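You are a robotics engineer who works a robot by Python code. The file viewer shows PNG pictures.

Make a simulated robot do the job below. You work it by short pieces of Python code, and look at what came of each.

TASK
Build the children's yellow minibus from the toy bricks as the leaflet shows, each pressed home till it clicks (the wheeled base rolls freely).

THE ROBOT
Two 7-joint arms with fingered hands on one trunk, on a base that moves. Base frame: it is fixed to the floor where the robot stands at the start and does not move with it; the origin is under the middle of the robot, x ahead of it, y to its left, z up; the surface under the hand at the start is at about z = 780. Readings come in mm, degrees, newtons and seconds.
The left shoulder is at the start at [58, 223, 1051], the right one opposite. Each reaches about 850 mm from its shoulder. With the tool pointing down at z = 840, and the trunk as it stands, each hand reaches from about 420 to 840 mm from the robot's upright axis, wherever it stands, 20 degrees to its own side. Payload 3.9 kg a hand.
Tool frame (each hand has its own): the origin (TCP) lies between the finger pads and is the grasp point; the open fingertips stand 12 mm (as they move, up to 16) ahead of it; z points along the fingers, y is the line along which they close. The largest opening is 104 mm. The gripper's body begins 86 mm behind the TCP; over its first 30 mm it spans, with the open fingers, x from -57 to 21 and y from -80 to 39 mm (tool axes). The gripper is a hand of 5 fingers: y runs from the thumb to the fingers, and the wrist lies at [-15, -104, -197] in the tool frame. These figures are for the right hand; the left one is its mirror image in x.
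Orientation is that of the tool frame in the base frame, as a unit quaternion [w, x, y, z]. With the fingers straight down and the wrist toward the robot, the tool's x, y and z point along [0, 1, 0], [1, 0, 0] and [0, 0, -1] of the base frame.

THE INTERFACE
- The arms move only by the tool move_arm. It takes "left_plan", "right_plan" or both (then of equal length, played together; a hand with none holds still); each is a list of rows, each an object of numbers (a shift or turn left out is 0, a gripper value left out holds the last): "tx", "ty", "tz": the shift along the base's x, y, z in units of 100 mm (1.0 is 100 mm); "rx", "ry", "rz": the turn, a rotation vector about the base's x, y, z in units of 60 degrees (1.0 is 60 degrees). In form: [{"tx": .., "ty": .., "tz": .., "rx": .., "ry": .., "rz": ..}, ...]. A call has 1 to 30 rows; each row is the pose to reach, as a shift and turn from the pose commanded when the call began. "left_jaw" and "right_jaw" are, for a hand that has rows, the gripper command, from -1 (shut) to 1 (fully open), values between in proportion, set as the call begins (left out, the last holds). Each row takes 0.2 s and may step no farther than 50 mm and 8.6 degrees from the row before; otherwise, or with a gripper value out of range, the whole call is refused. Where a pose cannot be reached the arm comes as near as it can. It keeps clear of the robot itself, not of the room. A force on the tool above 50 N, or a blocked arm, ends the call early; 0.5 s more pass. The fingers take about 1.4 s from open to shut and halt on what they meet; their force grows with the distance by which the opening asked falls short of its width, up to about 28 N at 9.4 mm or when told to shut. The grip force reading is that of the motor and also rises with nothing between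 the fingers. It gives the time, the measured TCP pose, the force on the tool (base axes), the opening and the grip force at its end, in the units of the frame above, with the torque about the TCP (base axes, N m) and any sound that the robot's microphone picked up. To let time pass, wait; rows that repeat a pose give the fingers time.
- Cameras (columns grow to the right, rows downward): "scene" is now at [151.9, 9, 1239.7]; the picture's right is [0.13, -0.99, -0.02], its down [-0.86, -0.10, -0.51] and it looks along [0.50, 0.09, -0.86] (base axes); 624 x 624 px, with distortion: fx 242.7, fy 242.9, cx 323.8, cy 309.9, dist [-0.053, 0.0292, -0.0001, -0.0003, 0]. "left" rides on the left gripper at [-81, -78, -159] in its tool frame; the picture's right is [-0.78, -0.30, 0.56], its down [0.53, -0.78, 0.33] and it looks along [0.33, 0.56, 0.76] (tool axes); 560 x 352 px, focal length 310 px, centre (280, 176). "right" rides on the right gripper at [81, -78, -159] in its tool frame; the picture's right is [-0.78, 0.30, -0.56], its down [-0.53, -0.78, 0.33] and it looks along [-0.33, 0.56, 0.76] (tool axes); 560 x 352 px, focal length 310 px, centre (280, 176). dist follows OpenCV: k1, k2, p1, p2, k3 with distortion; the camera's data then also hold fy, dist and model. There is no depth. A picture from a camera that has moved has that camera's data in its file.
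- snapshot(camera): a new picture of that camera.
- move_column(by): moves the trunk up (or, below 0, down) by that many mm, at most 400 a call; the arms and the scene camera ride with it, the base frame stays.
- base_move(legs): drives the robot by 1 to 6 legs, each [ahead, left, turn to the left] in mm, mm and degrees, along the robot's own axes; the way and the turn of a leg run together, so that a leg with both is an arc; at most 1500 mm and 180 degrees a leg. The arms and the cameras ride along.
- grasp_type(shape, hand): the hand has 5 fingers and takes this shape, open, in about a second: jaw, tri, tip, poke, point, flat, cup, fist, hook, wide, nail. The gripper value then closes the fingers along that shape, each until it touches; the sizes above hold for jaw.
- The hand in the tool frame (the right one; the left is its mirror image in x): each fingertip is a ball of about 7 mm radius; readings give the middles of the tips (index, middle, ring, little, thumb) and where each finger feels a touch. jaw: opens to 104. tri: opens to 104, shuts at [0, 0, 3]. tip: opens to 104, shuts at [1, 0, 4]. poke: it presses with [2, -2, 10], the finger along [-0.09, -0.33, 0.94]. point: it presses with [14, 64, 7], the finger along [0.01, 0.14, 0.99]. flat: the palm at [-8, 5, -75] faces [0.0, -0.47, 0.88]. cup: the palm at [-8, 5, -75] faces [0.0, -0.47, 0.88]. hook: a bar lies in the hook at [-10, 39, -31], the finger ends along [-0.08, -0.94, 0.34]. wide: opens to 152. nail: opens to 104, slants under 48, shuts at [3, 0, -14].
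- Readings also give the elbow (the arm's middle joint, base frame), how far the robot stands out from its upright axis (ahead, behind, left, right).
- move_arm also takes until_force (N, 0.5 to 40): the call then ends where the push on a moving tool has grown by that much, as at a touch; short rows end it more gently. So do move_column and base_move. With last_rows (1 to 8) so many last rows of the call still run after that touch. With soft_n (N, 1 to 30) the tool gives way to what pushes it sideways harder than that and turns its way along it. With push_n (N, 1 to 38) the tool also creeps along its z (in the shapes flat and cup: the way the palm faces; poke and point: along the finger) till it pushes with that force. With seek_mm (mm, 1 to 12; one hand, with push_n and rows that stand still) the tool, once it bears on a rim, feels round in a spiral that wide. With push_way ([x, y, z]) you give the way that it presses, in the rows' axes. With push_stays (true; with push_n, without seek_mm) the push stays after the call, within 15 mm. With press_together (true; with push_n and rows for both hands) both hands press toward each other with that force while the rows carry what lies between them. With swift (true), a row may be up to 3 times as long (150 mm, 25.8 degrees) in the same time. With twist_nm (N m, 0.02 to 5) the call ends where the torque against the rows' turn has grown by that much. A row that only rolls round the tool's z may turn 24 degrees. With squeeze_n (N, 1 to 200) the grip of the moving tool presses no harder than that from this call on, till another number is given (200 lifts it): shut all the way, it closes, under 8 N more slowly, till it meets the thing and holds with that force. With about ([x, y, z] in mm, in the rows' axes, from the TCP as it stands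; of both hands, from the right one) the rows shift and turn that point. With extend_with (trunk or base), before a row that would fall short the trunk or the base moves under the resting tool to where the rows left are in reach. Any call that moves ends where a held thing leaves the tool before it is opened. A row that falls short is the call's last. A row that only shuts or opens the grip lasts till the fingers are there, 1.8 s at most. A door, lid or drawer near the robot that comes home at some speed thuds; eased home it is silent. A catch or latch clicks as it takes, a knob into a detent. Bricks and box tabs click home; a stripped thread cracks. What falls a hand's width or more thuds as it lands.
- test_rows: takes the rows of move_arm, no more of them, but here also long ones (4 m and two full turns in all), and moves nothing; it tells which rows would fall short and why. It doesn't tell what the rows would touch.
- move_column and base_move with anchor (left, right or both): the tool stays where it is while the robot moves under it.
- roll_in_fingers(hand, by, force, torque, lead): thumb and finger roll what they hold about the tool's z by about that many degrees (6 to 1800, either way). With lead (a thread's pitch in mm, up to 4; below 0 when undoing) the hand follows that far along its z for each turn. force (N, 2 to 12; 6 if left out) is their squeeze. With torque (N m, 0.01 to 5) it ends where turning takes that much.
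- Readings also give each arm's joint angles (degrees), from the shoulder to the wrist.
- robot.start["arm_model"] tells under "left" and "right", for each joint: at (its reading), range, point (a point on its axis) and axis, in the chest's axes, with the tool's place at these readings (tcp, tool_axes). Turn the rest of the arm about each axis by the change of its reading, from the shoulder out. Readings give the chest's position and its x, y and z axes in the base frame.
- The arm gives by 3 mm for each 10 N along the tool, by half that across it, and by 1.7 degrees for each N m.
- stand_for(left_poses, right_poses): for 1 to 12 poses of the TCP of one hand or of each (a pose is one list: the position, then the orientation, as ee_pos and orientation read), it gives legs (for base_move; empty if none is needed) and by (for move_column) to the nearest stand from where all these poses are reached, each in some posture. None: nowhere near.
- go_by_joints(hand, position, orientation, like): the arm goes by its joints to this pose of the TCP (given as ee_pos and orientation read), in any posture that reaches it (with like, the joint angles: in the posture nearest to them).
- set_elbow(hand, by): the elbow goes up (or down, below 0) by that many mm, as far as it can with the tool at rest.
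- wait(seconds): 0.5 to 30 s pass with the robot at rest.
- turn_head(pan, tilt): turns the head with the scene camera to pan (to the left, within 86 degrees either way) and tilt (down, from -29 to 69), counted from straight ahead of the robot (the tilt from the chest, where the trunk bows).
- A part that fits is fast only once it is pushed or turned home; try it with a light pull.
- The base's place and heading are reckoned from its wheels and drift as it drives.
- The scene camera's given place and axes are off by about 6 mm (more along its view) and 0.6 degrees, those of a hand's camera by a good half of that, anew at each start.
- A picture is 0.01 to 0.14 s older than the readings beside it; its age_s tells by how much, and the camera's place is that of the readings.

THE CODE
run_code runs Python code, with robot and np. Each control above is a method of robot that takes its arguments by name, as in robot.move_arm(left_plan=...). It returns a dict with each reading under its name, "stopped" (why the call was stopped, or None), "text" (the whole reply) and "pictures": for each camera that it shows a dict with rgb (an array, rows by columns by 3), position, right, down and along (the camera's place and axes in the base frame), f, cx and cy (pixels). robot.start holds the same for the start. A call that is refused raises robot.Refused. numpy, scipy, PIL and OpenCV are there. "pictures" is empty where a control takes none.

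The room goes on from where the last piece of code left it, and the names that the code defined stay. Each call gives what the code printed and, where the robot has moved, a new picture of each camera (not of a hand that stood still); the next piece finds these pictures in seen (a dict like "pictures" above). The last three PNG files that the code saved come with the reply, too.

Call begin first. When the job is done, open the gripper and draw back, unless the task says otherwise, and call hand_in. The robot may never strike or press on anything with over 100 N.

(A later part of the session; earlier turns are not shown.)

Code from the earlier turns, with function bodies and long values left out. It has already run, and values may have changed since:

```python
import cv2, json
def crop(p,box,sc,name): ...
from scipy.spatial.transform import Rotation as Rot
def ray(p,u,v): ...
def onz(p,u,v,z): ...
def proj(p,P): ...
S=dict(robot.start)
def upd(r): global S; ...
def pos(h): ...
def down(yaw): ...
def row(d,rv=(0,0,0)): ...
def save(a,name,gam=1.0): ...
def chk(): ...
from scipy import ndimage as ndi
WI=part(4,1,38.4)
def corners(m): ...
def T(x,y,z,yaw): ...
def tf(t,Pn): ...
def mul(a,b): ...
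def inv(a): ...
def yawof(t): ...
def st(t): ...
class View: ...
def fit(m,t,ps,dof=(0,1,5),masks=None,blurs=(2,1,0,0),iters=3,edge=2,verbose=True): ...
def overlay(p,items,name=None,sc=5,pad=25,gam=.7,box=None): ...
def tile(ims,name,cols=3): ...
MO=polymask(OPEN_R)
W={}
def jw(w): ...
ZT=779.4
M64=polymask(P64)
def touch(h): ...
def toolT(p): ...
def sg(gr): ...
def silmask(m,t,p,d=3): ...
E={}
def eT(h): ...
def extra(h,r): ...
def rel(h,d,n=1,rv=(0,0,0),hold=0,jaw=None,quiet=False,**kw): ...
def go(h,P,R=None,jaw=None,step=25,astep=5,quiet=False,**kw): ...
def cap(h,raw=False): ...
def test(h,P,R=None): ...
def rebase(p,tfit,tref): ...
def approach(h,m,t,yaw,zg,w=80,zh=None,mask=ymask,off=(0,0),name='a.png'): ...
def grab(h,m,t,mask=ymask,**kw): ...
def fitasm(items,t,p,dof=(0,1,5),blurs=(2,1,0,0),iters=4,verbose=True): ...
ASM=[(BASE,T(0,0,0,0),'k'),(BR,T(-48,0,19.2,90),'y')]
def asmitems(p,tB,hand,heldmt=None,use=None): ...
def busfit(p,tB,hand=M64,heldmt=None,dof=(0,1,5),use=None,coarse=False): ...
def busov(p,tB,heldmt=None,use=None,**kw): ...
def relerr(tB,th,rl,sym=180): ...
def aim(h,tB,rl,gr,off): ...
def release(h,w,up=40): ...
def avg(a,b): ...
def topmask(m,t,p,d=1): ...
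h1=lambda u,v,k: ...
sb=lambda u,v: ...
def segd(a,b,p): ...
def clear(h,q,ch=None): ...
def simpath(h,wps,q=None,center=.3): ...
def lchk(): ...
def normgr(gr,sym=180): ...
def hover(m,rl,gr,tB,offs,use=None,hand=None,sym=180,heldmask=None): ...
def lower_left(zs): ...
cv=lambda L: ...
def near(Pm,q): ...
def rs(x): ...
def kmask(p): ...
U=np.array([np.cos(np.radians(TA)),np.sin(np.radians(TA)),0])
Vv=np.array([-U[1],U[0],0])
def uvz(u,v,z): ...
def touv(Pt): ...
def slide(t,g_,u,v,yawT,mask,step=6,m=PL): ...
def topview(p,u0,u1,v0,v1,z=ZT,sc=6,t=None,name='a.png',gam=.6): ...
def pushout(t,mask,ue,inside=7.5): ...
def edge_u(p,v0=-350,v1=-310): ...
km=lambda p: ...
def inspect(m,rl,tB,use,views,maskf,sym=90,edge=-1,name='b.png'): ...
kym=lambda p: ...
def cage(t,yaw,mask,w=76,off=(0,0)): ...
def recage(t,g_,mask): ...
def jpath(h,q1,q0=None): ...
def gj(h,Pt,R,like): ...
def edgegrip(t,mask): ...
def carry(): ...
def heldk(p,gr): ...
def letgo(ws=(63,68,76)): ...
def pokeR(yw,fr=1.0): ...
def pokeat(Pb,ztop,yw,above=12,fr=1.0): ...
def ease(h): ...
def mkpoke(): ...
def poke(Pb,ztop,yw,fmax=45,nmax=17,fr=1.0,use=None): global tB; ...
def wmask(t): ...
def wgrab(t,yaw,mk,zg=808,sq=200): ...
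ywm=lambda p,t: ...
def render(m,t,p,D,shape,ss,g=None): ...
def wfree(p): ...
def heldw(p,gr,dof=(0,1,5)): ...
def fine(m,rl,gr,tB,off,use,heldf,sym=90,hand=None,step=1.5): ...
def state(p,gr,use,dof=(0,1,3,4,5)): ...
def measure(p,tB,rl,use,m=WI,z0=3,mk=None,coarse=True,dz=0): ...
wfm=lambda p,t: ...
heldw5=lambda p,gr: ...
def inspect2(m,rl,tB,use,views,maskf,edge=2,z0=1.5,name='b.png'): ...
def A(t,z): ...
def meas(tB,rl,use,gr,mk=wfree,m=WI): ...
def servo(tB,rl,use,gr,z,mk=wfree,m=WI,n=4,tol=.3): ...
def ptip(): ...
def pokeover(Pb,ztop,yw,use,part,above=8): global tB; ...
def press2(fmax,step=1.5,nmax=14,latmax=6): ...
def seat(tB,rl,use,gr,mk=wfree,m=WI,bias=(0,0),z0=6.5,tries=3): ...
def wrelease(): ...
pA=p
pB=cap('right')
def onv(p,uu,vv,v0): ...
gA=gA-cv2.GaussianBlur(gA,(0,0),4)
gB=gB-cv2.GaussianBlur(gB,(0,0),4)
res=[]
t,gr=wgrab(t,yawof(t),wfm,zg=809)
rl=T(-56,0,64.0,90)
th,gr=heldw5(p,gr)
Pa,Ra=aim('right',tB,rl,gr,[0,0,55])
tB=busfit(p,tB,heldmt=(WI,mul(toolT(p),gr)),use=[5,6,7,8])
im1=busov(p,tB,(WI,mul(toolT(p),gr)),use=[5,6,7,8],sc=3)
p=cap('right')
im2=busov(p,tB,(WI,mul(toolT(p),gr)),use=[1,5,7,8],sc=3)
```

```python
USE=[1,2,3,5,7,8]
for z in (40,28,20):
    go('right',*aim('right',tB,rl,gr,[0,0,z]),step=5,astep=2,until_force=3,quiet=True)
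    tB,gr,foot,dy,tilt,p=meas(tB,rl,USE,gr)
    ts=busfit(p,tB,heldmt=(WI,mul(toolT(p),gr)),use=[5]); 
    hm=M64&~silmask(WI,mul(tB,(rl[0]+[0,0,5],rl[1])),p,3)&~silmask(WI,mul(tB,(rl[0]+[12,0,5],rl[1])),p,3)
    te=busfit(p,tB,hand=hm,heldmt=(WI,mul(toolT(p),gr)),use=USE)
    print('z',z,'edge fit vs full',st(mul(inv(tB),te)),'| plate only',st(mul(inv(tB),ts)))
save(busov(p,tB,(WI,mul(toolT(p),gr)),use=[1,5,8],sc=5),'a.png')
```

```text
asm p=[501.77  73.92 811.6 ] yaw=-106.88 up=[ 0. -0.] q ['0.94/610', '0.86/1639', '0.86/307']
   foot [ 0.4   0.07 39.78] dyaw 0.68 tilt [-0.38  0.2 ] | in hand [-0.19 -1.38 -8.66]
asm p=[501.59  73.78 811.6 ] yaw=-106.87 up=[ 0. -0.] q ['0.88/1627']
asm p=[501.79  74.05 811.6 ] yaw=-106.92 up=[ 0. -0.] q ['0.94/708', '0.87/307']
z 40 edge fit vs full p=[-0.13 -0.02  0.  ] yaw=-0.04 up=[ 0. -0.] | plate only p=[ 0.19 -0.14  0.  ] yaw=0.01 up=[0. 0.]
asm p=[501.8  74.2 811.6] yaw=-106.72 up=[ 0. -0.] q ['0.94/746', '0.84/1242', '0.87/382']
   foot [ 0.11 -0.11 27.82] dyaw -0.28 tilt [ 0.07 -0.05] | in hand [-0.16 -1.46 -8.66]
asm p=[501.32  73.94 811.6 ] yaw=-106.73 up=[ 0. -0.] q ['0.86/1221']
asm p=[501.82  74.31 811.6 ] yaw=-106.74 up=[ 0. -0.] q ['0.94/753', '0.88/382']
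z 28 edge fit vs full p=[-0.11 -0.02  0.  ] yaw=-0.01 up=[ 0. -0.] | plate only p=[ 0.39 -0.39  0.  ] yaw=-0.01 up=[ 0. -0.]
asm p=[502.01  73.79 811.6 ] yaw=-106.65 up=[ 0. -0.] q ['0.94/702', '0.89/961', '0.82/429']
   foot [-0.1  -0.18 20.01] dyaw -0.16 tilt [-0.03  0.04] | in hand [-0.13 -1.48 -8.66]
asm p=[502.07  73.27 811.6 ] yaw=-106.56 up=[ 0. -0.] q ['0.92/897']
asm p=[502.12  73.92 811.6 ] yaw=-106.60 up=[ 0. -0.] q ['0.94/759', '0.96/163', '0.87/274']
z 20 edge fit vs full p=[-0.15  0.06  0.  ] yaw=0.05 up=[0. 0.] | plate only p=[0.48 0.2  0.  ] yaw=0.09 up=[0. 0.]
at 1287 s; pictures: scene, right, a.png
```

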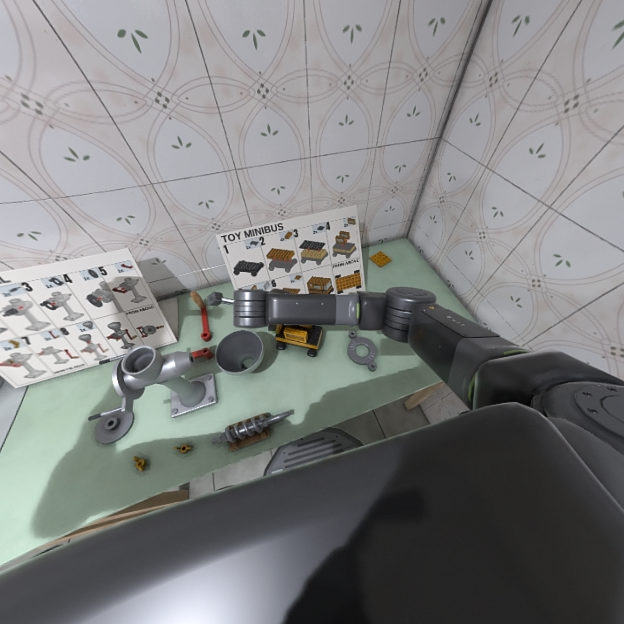

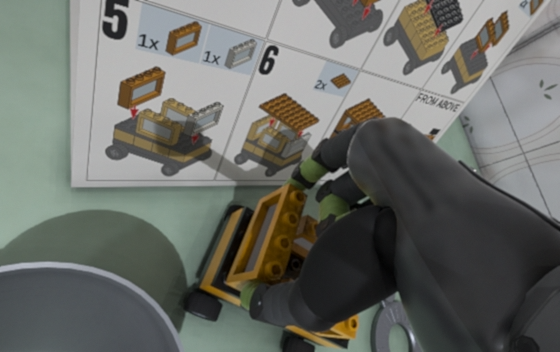

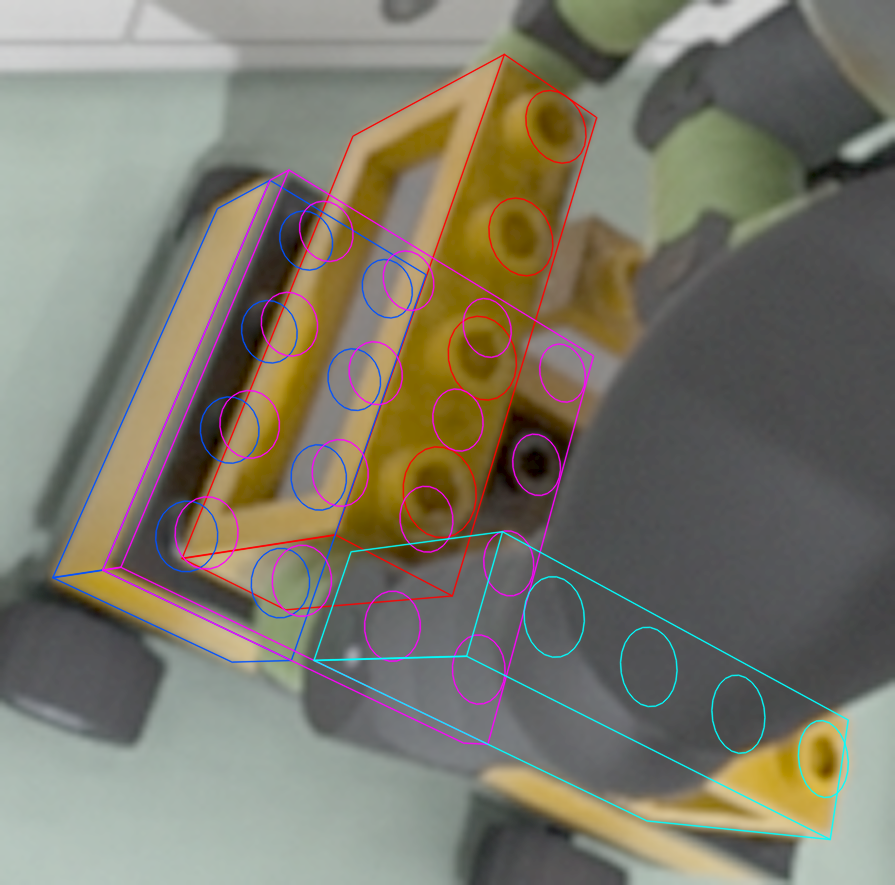

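```python
go('right',*aim('right',tB,rl,gr,[0,0,11]),step=3,astep=2,until_force=3,quiet=True)
tB,gr,foot,dy,tilt,p=meas(tB,rl,USE,gr)
tB,gr,p,ok=seat(tB,rl,USE,gr,bias=(.2,-.1),tries=2); print(ok)
save(busov(p,tB,(WI,mul(toolT(p),gr)),use=[1,5,8],sc=5),'a.png')
if ok: print(press2(8.8,step=1,nmax=7))
```

```text
asm p=[502.34  73.81 811.6 ] yaw=-106.82 up=[ 0. -0.] q ['0.93/860', '0.88/609', '0.76/467']
   foot [ 0.17 -0.48 11.06] dyaw 0.12 tilt [-0.03  0.29] | in hand [-0.13 -1.39 -8.66]
asm p=[502.39  73.8  811.6 ] yaw=-106.87 up=[ 0. -0.] q ['0.93/816', '0.88/437', '0.72/455']
   foot [ 0.29 -0.23  6.42] dyaw 0.20 tilt [-0.06 -0.1 ] | in hand [-0.13 -1.42 -8.66]
[-0.3, -0.3, 0.1]
asm p=[501.83  74.55 811.6 ] yaw=-106.85 up=[ 0. -0.] q ['0.93/939', '0.83/416', '0.75/445']
   foot [0.32 0.46 5.34] dyaw 0.17 tilt [-0.01  0.07] | in hand [-0.15 -1.41 -8.66]
[-0.1, -1.1, 0.5]
asm p=[501.88  74.36 811.6 ] yaw=-106.82 up=[ 0. -0.] q ['0.92/849', '0.77/302', '0.73/427']
   foot [-0.13 -0.14  4.45] dyaw 0.25 tilt [-0.06 -0.02] | in hand [-0.15 -1.43 -8.66]
[0.2, 0.0, 1.0]
asm p=[501.74  74.21 811.6 ] yaw=-106.71 up=[ 0. -0.] q ['0.93/830', '0.81/261', '0.74/421']
   foot [0.14 0.07 3.37] dyaw 0.21 tilt [-0.46  0.14] | in hand [-0.16 -1.34 -8.66]
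[-0.3, -0.2, 2.4]
asm p=[501.44  74.38 811.6 ] yaw=-106.66 up=[ 0. -0.] q ['0.92/863', '0.84/282', '0.70/417']
   foot [0.26 0.4  2.57] dyaw 0.49 tilt [0.   0.08] | in hand [-0.46 -1.32 -8.66]
  corrected [-0.1   0.07  3.4 ]
True
1.0 [518.9 127.9 870.5] [-0.1  0.2  3.9] [-0.4, 35.2, 4.4] ['right_touch: [[-0.5, 30.8, 3.7], -, -, -, [0.1, -33.2, 2.9]]']
2.0 [519.  128.3 870.2] [ 0.6 -0.3  5. ] [-0.4, 35.2, 4.4] ['right_touch: [[-0.3, 31.1, 4.3], -, -, -, [1.2, -33.8, 2.8]]']
3.0 [520.1 129.2 870.3] [-0.8 -0.7  5.6] [-0.4, 35.2, 4.4] ['right_touch: [[-0.5, 30.9, 4.0], -, -, -, [0.7, -33.1, 2.6]]']
4.0 [519.4 127.9 868.7] [-0.5  0.5  6.8] [-0.4, 35.2, 4.4] ['right_touch: [[-0.6, 30.3, 3.2], -, -, -, [0.4, -32.4, 2.5]]']
5.0 [519.5 128.4 868.2] [0.2 0.6 8.4] [-0.4, 35.2, 4.4] ['right_touch: [[0.5, 30.5, 3.6], -, -, -, [-0.3, -32.4, 3.0]]']
6.0 [519.6 128.9 869. ] [ 0.  -1.   6.4] [-0.4, 35.2, 4.4] ['right_touch: [[-0.2, 30.6, 4.2], -, -, -, [0.2, -32.7, 2.6]]']
7.0 [519.2 128.4 865.6] [-0.8  0.4  8.8] [-0.4, 35.2, 4.4] ['right_touch: [[-0.7, 31.3, 4.0], -, -, -, [-0.2, -32.7, 2.7]]']
(False, 7)
at 1296 s; pictures: scene, right, a.png
```

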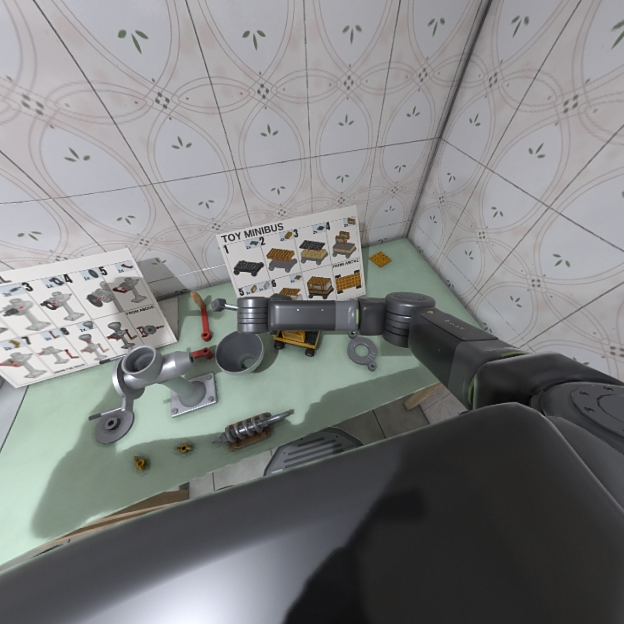

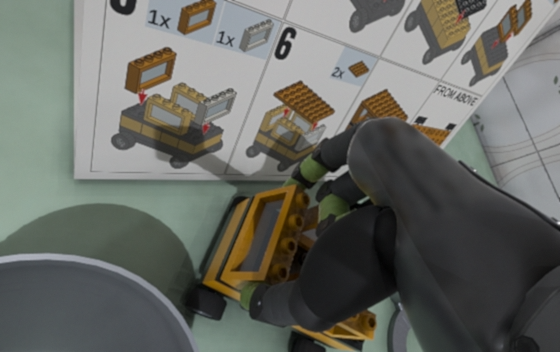

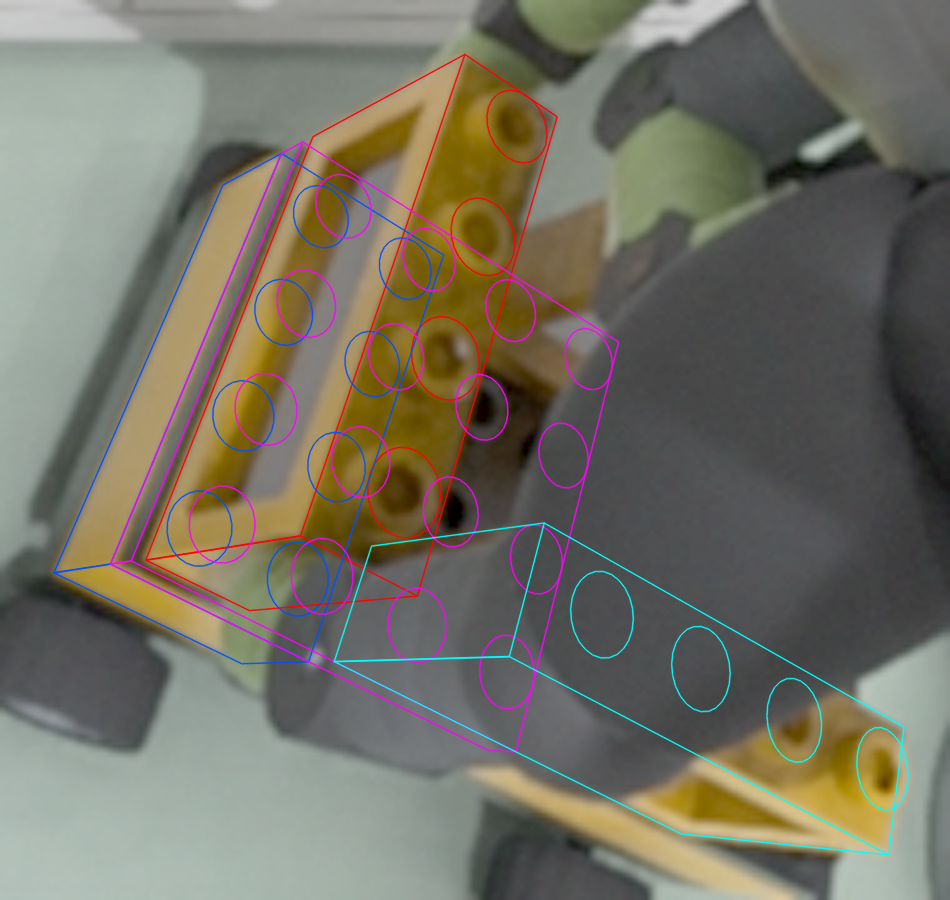

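```python
p=cap('right',raw=True)
t1=busfit(p,tB,heldmt=(WI,mul(toolT(p),gr)),use=USE,coarse=True,dof=(0,1,5)); t2=busfit(p,t1,heldmt=(WI,mul(toolT(p),gr)),use=USE,dof=range(6))
best_=None
for an in (-20,-12,-6,0,6,12,20):
    c=mul(toolT(p),(np.array([0,0,3.5]),Rot.from_euler('y',an,degrees=True))); t0=mul(c,mul((np.array([0,0,-3.5]),Rot.identity()),gr))
    tt=fit(WI,t0,p,masks=[wfree(p)],blurs=(2,1,0),dof=range(6),iters=4,verbose=False); v=View(WI,tt,p,0,wfree(p)); v.res(tt,rew=True); print(an,v.q,sg(mul(inv(toolT(p)),tt)))
    if best_ is None or v.q>best_[0]: best_=(v.q,tt)
th=best_[1]; relerr(t1,th,rl); print(tf(mul(inv(t1),th),[0,0,-38.4])-tf(rl,[0,0,-38.4]))
save(busov(p,t1,(WI,th),use=[1,8],sc=5),'a.png')
```

```text
asm p=[505.1   73.27 811.6 ] yaw=-107.01 up=[ 0. -0.] q ['0.68/633', '0.44/167', '0.06/330']
asm p=[508.12  72.21 822.81] yaw=-105.65 up=[-6.82 14.5 ] q ['0.90/731', '0.69/404', '0.36/327']
-20 0.3718126832124867 in tool: p=[  9.76  -7.27 -17.35] xaxis=[-0.09  0.98  0.16] up=[15.86 10.23]
-12 0.49186654201354263 in tool: p=[ 0.5  -2.06 -7.38] xaxis=[ 0.01  1.   -0.05] up=[-3.47 -2.92]
-6 0.49691707151038855 in tool: p=[-0.09 -1.7  -6.03] xaxis=[ 0.02  1.   -0.06] up=[-3.96 -3.14]
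0 0.49531354570595176 in tool: p=[-0.58 -1.33 -4.73] xaxis=[ 0.02  1.   -0.07] up=[-3.91 -3.6 ]
6 0.7349771421388727 in tool: p=[ -3.04  -1.37 -10.24] xaxis=[-0.  1.  0.] up=[-13.5   0.1]
12 0.7356431619849864 in tool: p=[ -3.1   -1.32 -10.11] xaxis=[-0.  1.  0.] up=[-13.56   0.1 ]
20 0.7361959189177723 in tool: p=[ -2.68  -1.67 -10.93] xaxis=[-0.  1.  0.] up=[-13.41   0.18]
  part minus slot (bus frame): [ 2.08 -4.79 -0.07] dyaw 0.07 tilt [13.65  0.27]
[-7.08 -4.97  1.03]
at 1296 s; pictures: a.png
```

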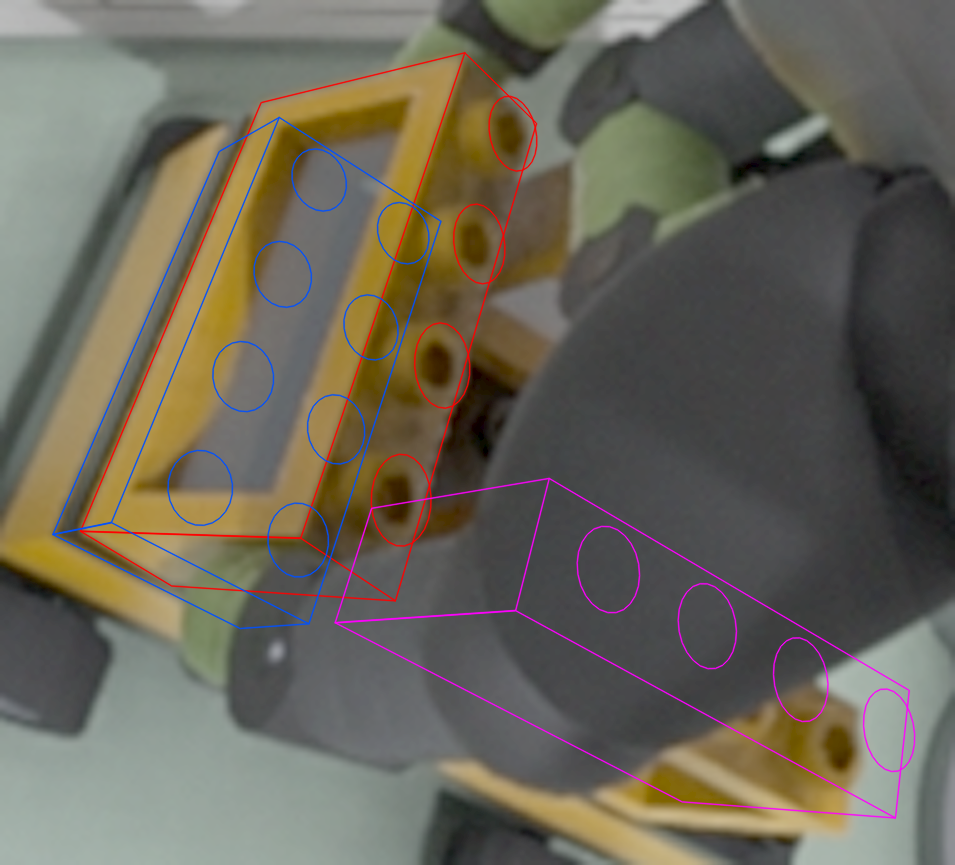

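```python
ps=cap('scene'); crop(ps,(255,300,345,375),10,'b.png')
save(cv2.resize(p['rgb'][150:352,160:420],None,fx=5,fy=5,interpolation=cv2.INTER_CUBIC),'a.png',gam=.6)
for pit in (0,-4,-8,-12):
  for dx in (0,-4,-8):
    ax=np.array([-51,0,-18.]); Rr=Rot.from_euler('y',pit,degrees=True); t0=mul(tB,(ax+[dx,0,0]-Rr.apply(ax),Rr))
    its=asmitems(p,t0,M64,(WI,th),[1,2,4,5,8]); tt=fitasm(its,t0,p,dof=range(6),verbose=True); print(pit,dx,'->',st(mul(inv(tB),tt)))
```

```text
asm p=[510.67  68.15 806.36] yaw=-104.20 up=[-8.78  7.36] q ['0.98/315']
0 0 -> p=[ 3.32 10.62 -5.24] yaw=2.46 up=[ -4.53 -10.52]
asm p=[500.73  82.39 832.96] yaw=-107.05 up=[ 3.02 10.07] q ['0.94/869']
0 -4 -> p=[-7.48 -2.98 21.36] yaw=-0.39 up=[-10.51   0.01]
asm p=[503.56  79.14 808.51] yaw=-106.45 up=[-0.45  3.63] q ['0.92/863', '0.97/358']
0 -8 -> p=[-5.18  0.66 -3.09] yaw=0.21 up=[-3.35 -1.47]
asm p=[505.46  76.79 826.57] yaw=-106.35 up=[-2.77 15.55] q ['0.97/579']
-4 0 -> p=[-3.46  3.16 14.97] yaw=0.30 up=[-14.1   -7.11]
asm p=[502.57  80.6  808.11] yaw=-106.95 up=[ 0.06 -0.66] q ['0.92/926', '0.80/156']
-4 -4 -> p=[-6.28 -0.7  -3.49] yaw=-0.30 up=[0.61 0.24]
asm p=[502.43  80.62 812.5 ] yaw=-106.94 up=[1.58 3.43] q ['0.90/438', '0.96/332']
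-4 -8 -> p=[-6.27 -0.85  0.9 ] yaw=-0.28 up=[-3.74  0.53]
asm p=[501.1   85.36 823.73] yaw=-106.93 up=[0.7  1.32] q ['0.91/1066', '0.78/204']
-8 0 -> p=[-10.43  -3.48  12.13] yaw=-0.27 up=[-1.46  0.29]
asm p=[502.35  81.19 813.97] yaw=-106.90 up=[1.35 3.46] q ['0.93/597', '0.96/349']
-8 -4 -> p=[-6.79 -1.09  2.37] yaw=-0.24 up=[-3.7  0.3]
asm p=[503.92  77.51 801.78] yaw=-106.60 up=[-0.27  2.43] q ['0.88/271', '0.97/352']
-8 -8 -> p=[-3.71  1.47 -9.82] yaw=0.06 up=[-2.25 -0.96]
asm p=[502.66  80.42 811.79] yaw=-106.85 up=[1.02 3.41] q ['0.93/720', '0.96/347']
-12 0 -> p=[-6.14 -0.57  0.19] yaw=-0.19 up=[-3.56 -0.  ]
asm p=[502.73  81.92 815.37] yaw=-106.44 up=[-0.43  3.54] q ['0.87/316', '0.96/377']
-12 -4 -> p=[-7.6  -0.93  3.77] yaw=0.22 up=[-3.27 -1.43]
asm p=[502.44  80.68 814.87] yaw=-107.63 up=[ 5.24 10.  ] q ['0.85/262', '0.74/779']
-12 -8 -> p=[-6.32 -0.85  3.27] yaw=-0.97 up=[-11.08   2.15]
at 1296 s; pictures: b.png, a.png
```

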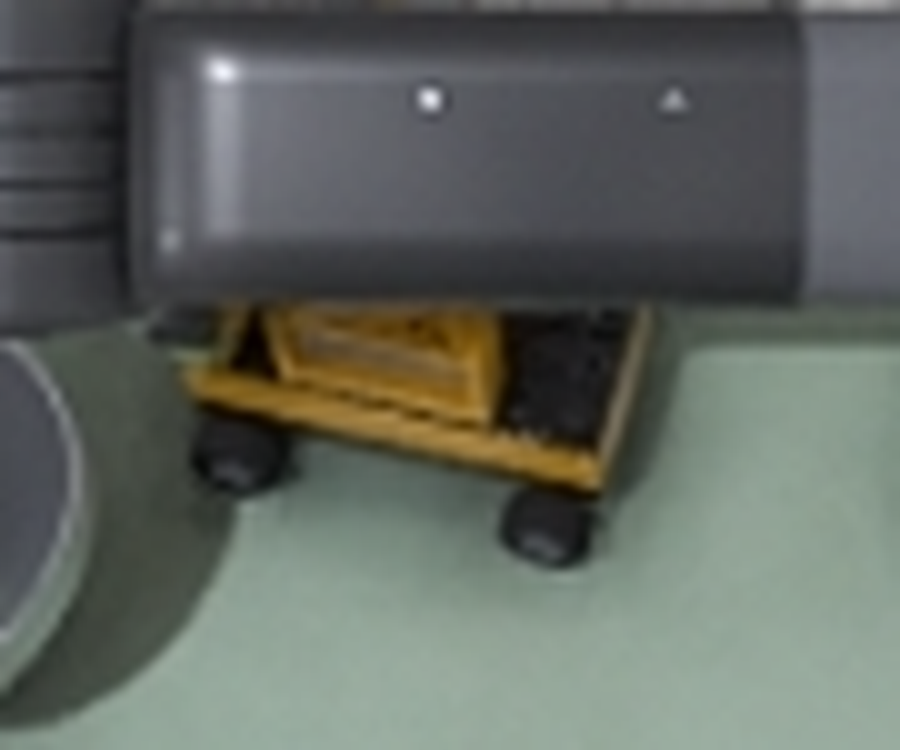

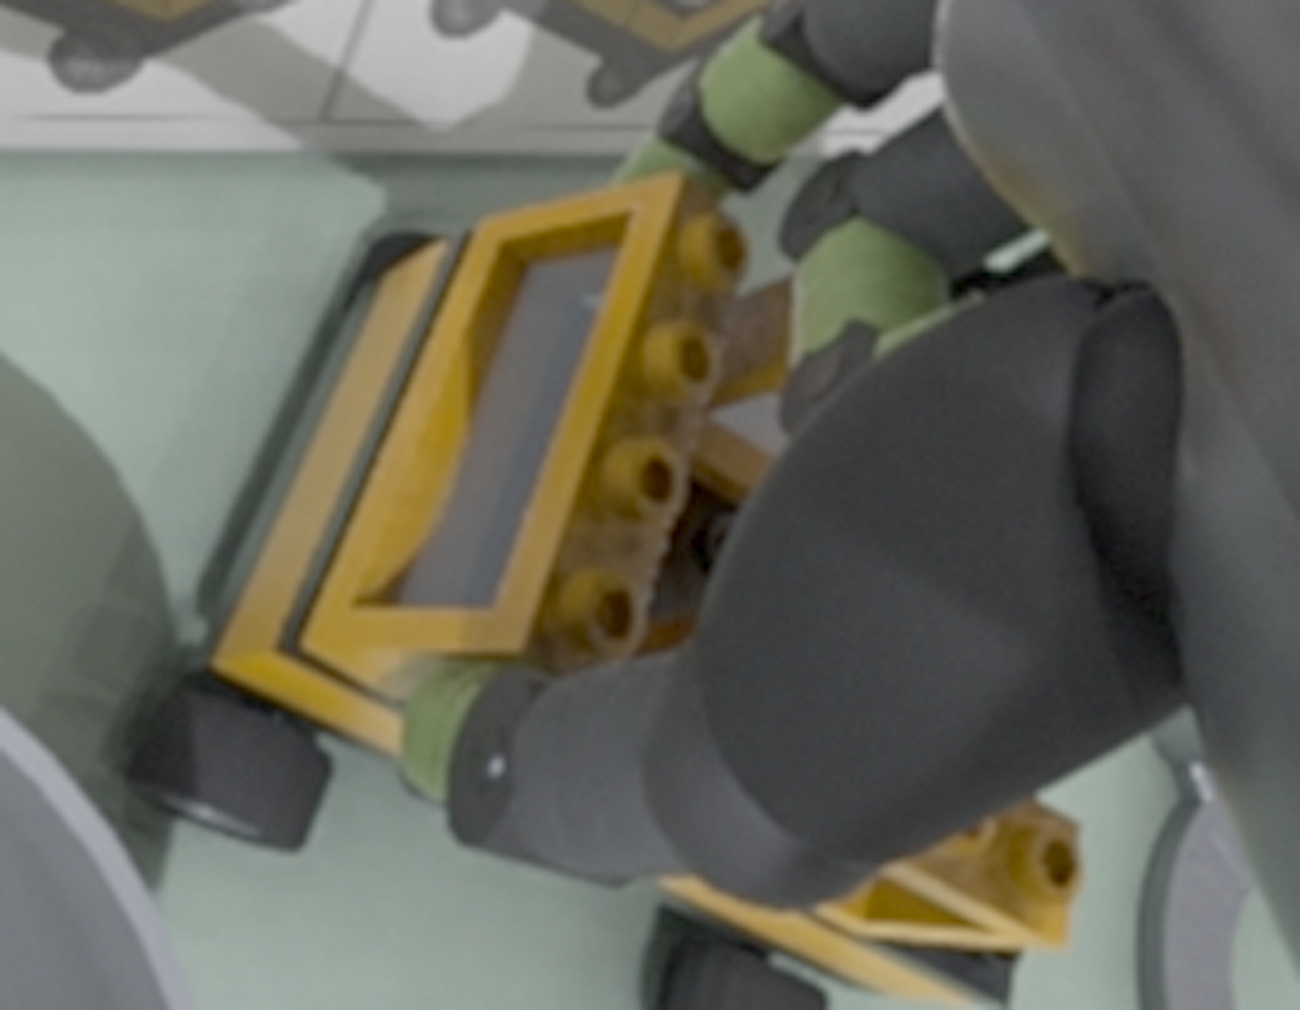

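```python
ease('right')
p=cap('right'); tile([cv2.resize(p['rgb'][150:352,160:420],None,fx=3.5,fy=3.5,interpolation=cv2.INTER_CUBIC)],'c.png')
for w in (60,66,78): rel('right',[0,0,0],hold=1,jaw=jw(w),quiet=True)
p=cap('right'); save(cv2.resize(p['rgb'][150:352,160:420],None,fx=3.5,fy=3.5,interpolation=cv2.INTER_CUBIC),'a.png',gam=.6)
print(touch('right'),S['right_force'])
```

```text
right est [519.04 127.66 866.84] read [519.  127.8 866.6] yaw -16.7 F [-0.2, -0.2, 1.0] T [0.02, -0.02, 0.01] w 58.3 gf 9.7 t 1297.3
[] [-0.4, -0.1, -0.1]
at 1300 s; pictures: scene, right, c.png, a.png
```

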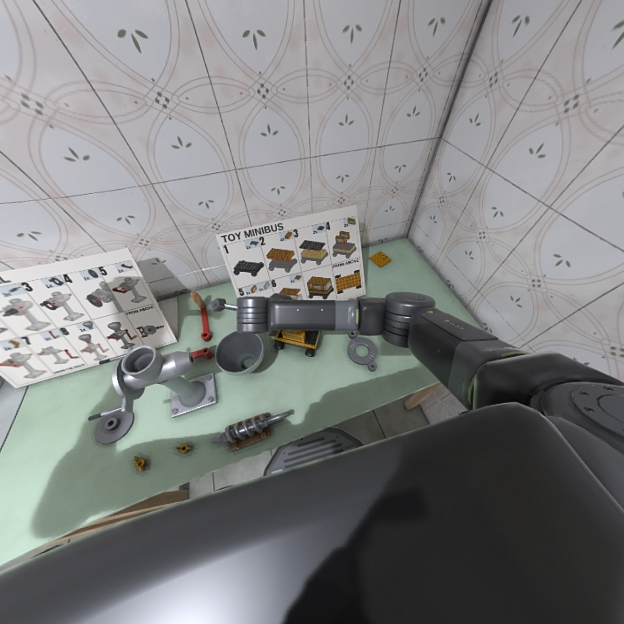

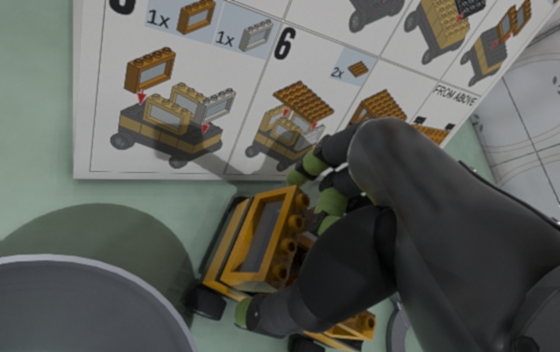

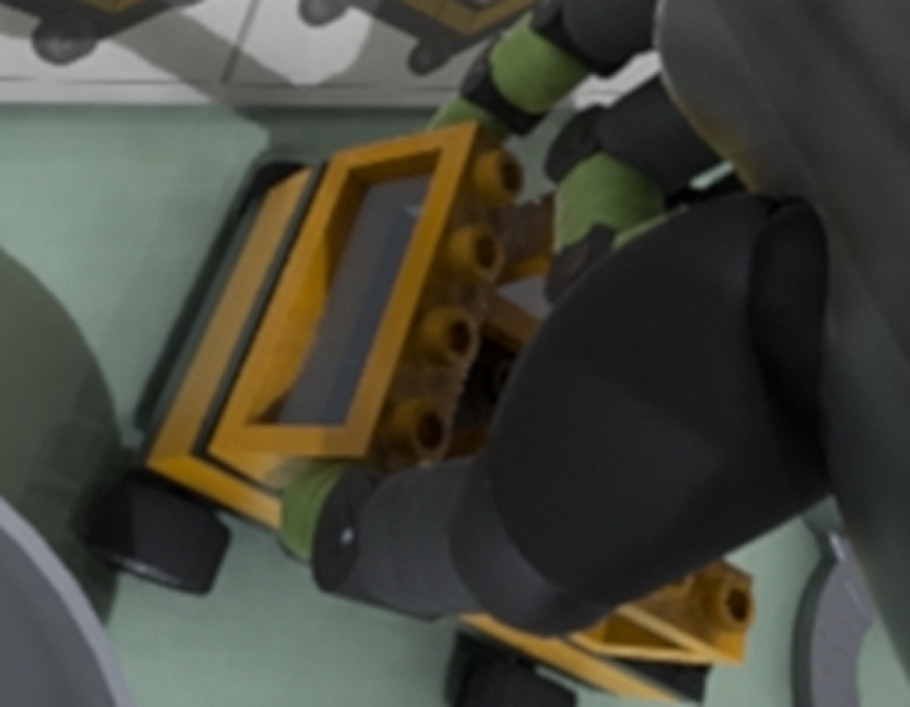

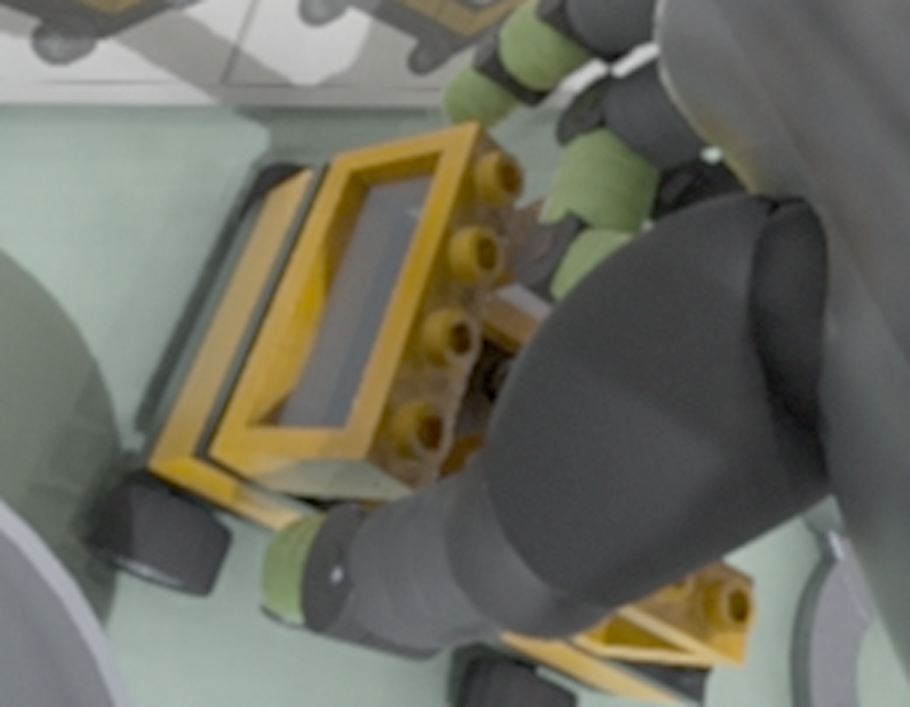

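```python
rel('right',[0,0,32],n=9,quiet=True); rel('right',[0,0,12],n=2,jaw=jw(84),quiet=True)
tB=mul(tB,T(-6,0,0,0))
def views2(tB,use,part,views,coarse=True):
    V2=[]
    for Pb,yw in views:
        go('right',tf(tB,Pb),down(yawof(tB)+90+yw),step=10,astep=4,quiet=True)
        p=cap('right'); t1=busfit(p,tB,hand=M64&MO,heldmt=(part[0],mul(tB,part[1])),use=use,coarse=coarse); t1=busfit(p,t1,hand=M64&MO,heldmt=(part[0],mul(t1,part[1])),use=use,dof=(0,1,2,5)); tB=T(*t1[0][:2],811.6,yawof(t1))
        V2.append(rebase(p,t1,T(0,0,0,0)))
    return tB,V2
Rr=Rot.from_euler('y',13.5,degrees=True); piv=np.array([-48,0,25.6]); g0=(piv+Rr.apply(rl[0]-piv),Rr*rl[1])
tB,V2=views2(tB,[5,6,7,8],(WI,g0),[([10,10,108],20),([-15,20,108],90)])
def wfree2(p,t,others=(7,8)):
    mk=wfree(p); o=p['position']
    for i in others:
        m,r_,c=ASM[i]
        if np.linalg.norm(r_[0]-o)<np.linalg.norm(t[0]-o): mk=mk&~silmask(m,r_,p,2)
    return mk
t=fit(WI,g0,V2,masks=[wfree2(p,g0) for p in V2],dof=range(6),iters=5,blurs=(2,1,0,0)); print(np.round(tf(t,corners(WI))-tf(rl,corners(WI)),1))
tile([overlay(p,[(WI,t)],sc=5,gam=.6,pad=35) for p in V2],'a.png')
```

```text
asm p=[502.88  79.78 811.6 ] yaw=-106.59 up=[ 0. -0.] q ['0.52/1271', '0.69/1354', '0.68/3727', '0.81/4221']
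asm p=[502.81  79.87 811.87] yaw=-106.58 up=[ 0. -0.] q ['0.55/1239', '0.69/1350', '0.68/3737', '0.81/4228']
asm p=[504.58  80.84 811.6 ] yaw=-106.45 up=[ 0. -0.] q ['0.63/1290', '0.69/5719', '0.74/3653', '0.77/3633']
asm p=[504.56  80.84 811.55] yaw=-106.47 up=[ 0. -0.] q ['0.63/1353', '0.69/5704', '0.74/3659', '0.79/3678']
fit p=[-47.52   0.3   63.59] yaw=89.89 up=[12.86 -0.38] q ['0.81', '0.78']
[[ 8.7  0.3  1.6]
 [ 8.6  0.3  1.2]
 [ 8.2  0.3 -2.4]
 [ 8.3  0.3 -2. ]
 [ 0.1  0.6  2.5]
 [-0.   0.6  2.1]
 [-0.4  0.5 -1.4]
 [-0.3  0.5 -1. ]]
at 1309 s; pictures: scene, right, a.png
```

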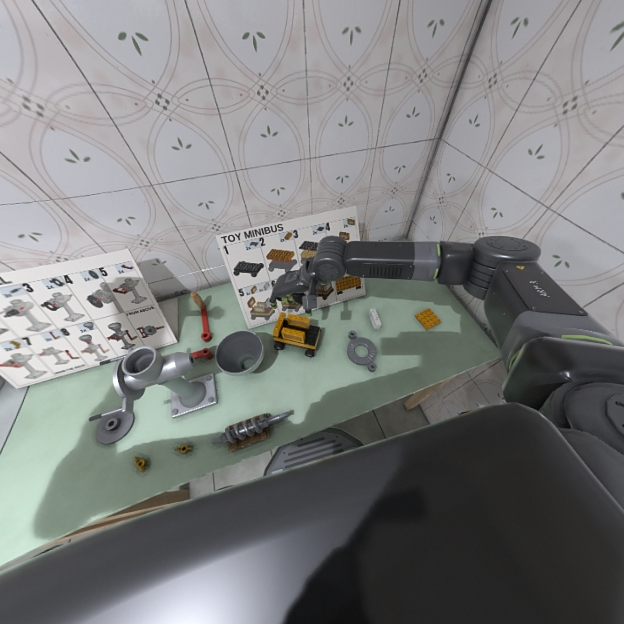

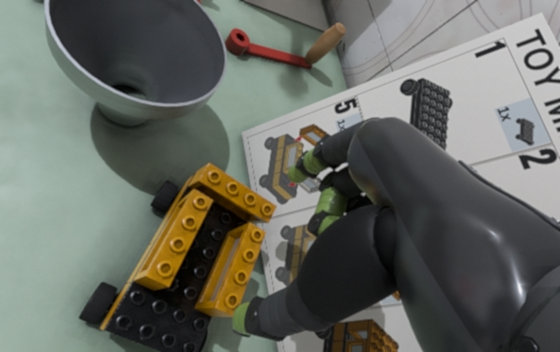

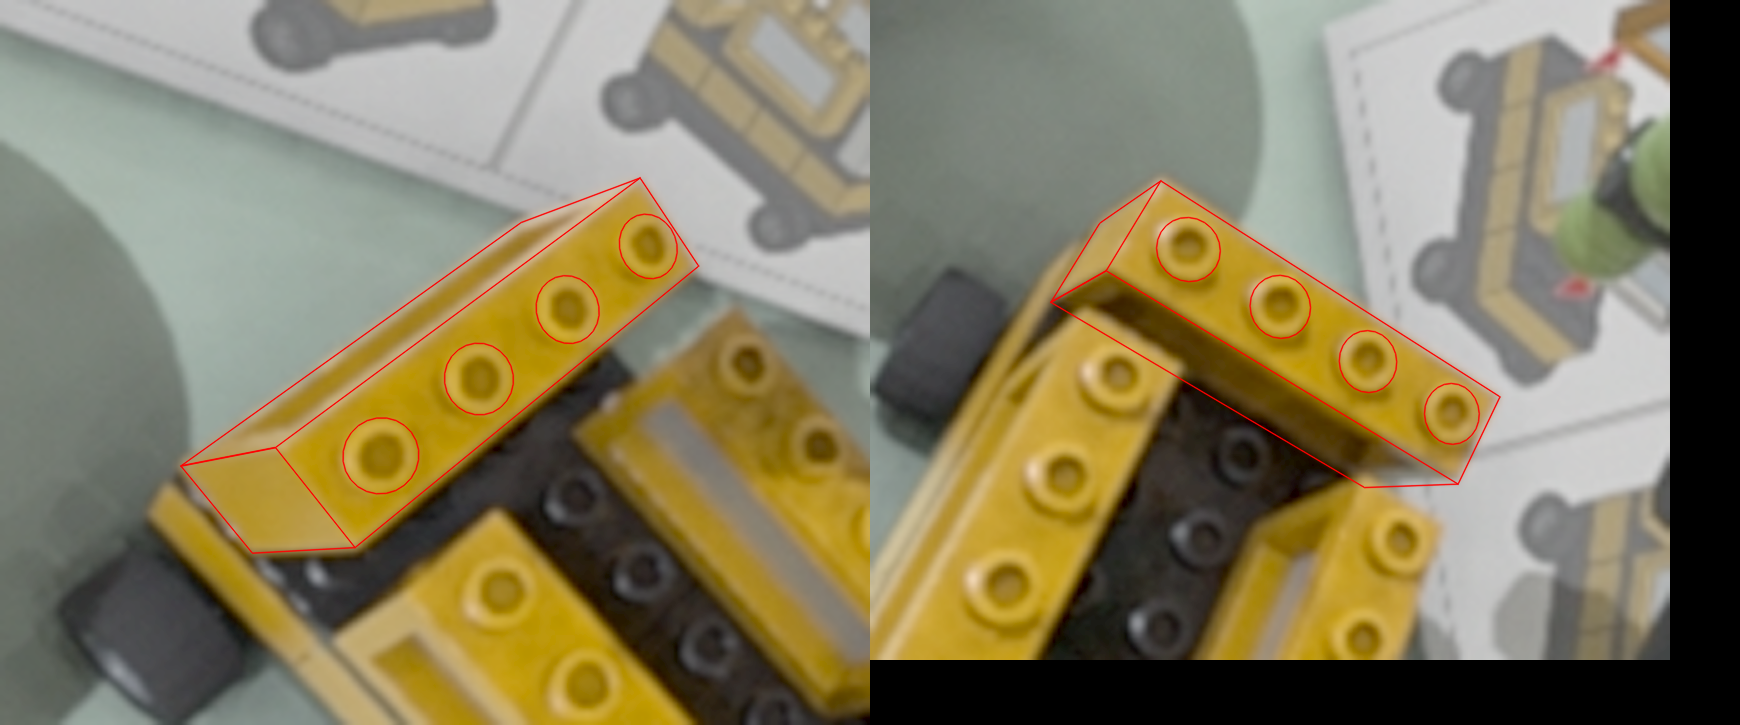

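```python
go('right',tf(tB,[-40,0,115]),pokeR(73),step=8,astep=4,quiet=True)
print(mkpoke())
tW=t
p=pokeover((-56.2,0.3),65.4,73,[5,6,7,8],(WI,tW))
save(busov(p,tB,(WI,mul(tB,tW)),use=[7,8],sc=5),'a.png'); print(S['right_joint angles'])
```

```text
[1.8 0.1 3.3] [  6.6  -3.4 -41.3]
True
right est [522.96 132.45 902.31] read [523.2 131.8 901.8] yaw 72.0 F [0.2, -0.1, -0.3] T [0.03, 0.01, -0.01] w 0.0 gf 0.0 t 1319.9
asm p=[504.22  79.77 811.6 ] yaw=-106.94 up=[ 0. -0.] q ['0.69/1429', '0.70/1234', '0.79/3586']
right est [523.01 131.32 894.38] read [523.2 130.6 893.9] yaw 72.1 F [0.3, 0.1, -0.3] T [0.0, -0.02, 0.03] w 0.0 gf 0.0 t 1321.5
asm p=[504.69  79.85 811.6 ] yaw=-107.39 up=[ 0. -0.] q ['0.66/1378', '0.55/1127', '0.79/3991']
tip in bus [-55.71  -0.41  80.27] [1.8, 0.1, 3.3]
[57.6, 35.8, -85.8, 94.0, 74.0, -20.8, -7.1]
at 1321 s; pictures: scene, right, a.png
```

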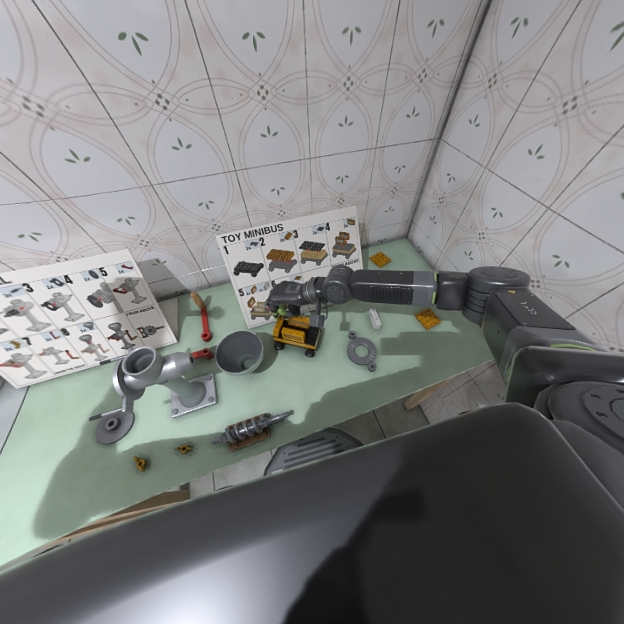

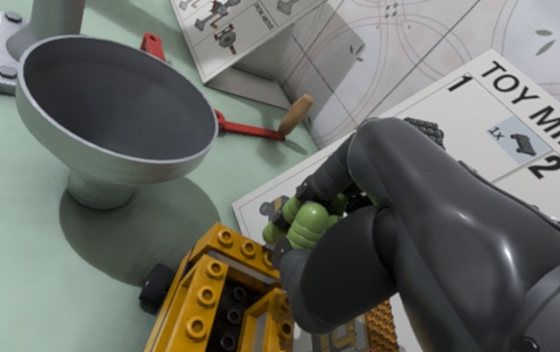

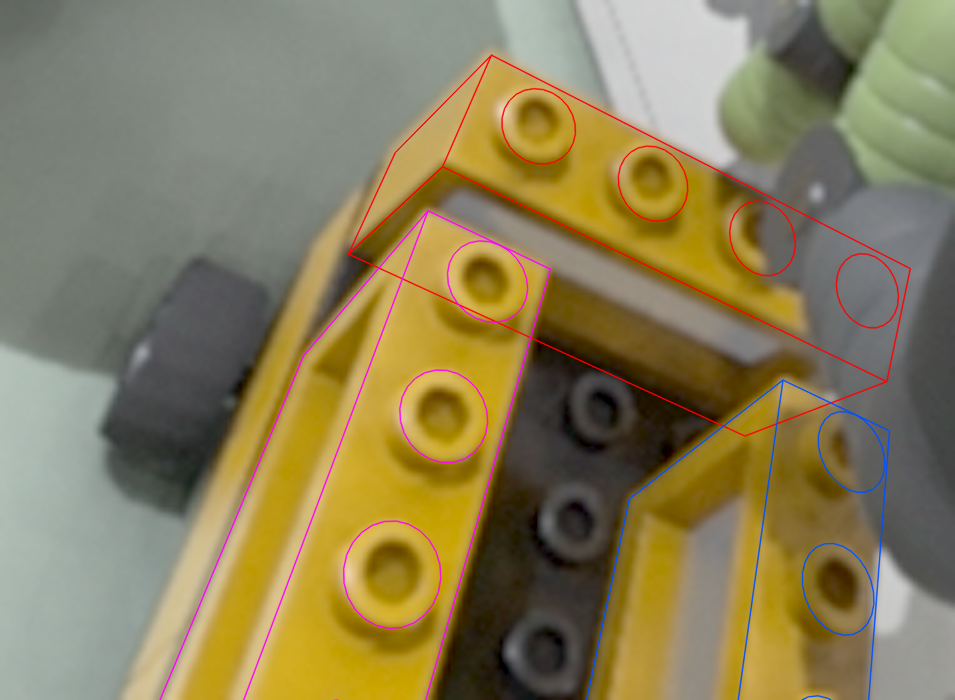

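```python
rel('right',tB[1].apply([-.7,.5,0]),quiet=True)
r=rel('right',[0,0,-12],n=12,until_force=1.8)
print('tip in bus',tf(inv(tB),ptip()))
def stepshots(n,fmax,step=1.,box=(150,190,330,352),drop=2.5):
    ims=[]; tot=0; clicked=False; fm=0
    for k in range(n):
        r=upd(robot.move_arm(right_plan=[row([0,0,-step])]*2)); tot+=step
        x=extra('right',r); F=np.array(S['right_force']); print('%.1f'%tot,pos('right'),F,S['right_fingertips'][0],x)
        q=robot.snapshot(camera='right')['pictures']['right']; ims.append(cv2.resize((255*(q['rgb'][box[1]:box[3],box[0]:box[2]]/255.)**.6).astype('u1'),None,fx=2.5,fy=2.5,interpolation=cv2.INTER_CUBIC))
        if any('click' in l for l in x): clicked=True; break
        if r['stopped'] or F[2]>fmax or F[2]<fm-drop: break
        fm=max(fm,F[2])
    E['right']['p'][2]-=tot
    tile(ims[-8:],'a.png',cols=4); return clicked,tot
if r['stopped']: print(stepshots(6,9))
```

```text
right est [523.45 132.05 887.  ] read [523.  132.2 887. ] yaw 72.1 F [-1.2, 0.2, 0.3] T [0.02, 0.01, 0.02] w 0.0 gf 0.1 t 1324.8
      ["stopped in row 11 (right hand): the force on the tool changed by as much as was asked; the commanded pose now lies on the row's line, as far along as the tool got", 'right_touch: [[0.9, -0.3, 8.6], -, -, -, -]']
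tip in bus [-57.5   -0.56  72.75]
1.0 [523.2 132.  886.5] [0.2 0.4 3.1] [2.1, -1.3, 2.8] ['right_touch: [[1.8, -1.3, 7.3], -, -, -, -]']
2.0 [523.1 133.9 886.2] [-0.1  0.8  2.4] [2.2, 0.0, 2.9] ['right_touch: [[1.7, -1.9, 8.5], -, -, -, -]']
3.0 [522.7 134.1 885.9] [-0.5 -0.3  5.9] [1.9, 2.1, 4.4] ['right_touch: [[1.2, 0.1, 8.5], -, -, -, -]']
4.0 [524.5 133.8 885.9] [0.2 0.2 5.2] [2.0, -0.7, 2.4] ['right_touch: [[1.4, -1.6, 6.6], -, -, -, -]']
5.0 [523.4 131.8 886. ] [-0.7  0.2  6.4] [1.7, 4.0, 4.2] ['right_touch: [[0.7, 0.9, 7.3], -, -, -, -]']
6.0 [524.8 132.3 879.9] [-0.4  0.   0.3] [2.3, 0.9, 3.2] []
(False, 6.0)
at 1332 s; pictures: scene, right, a.png
```

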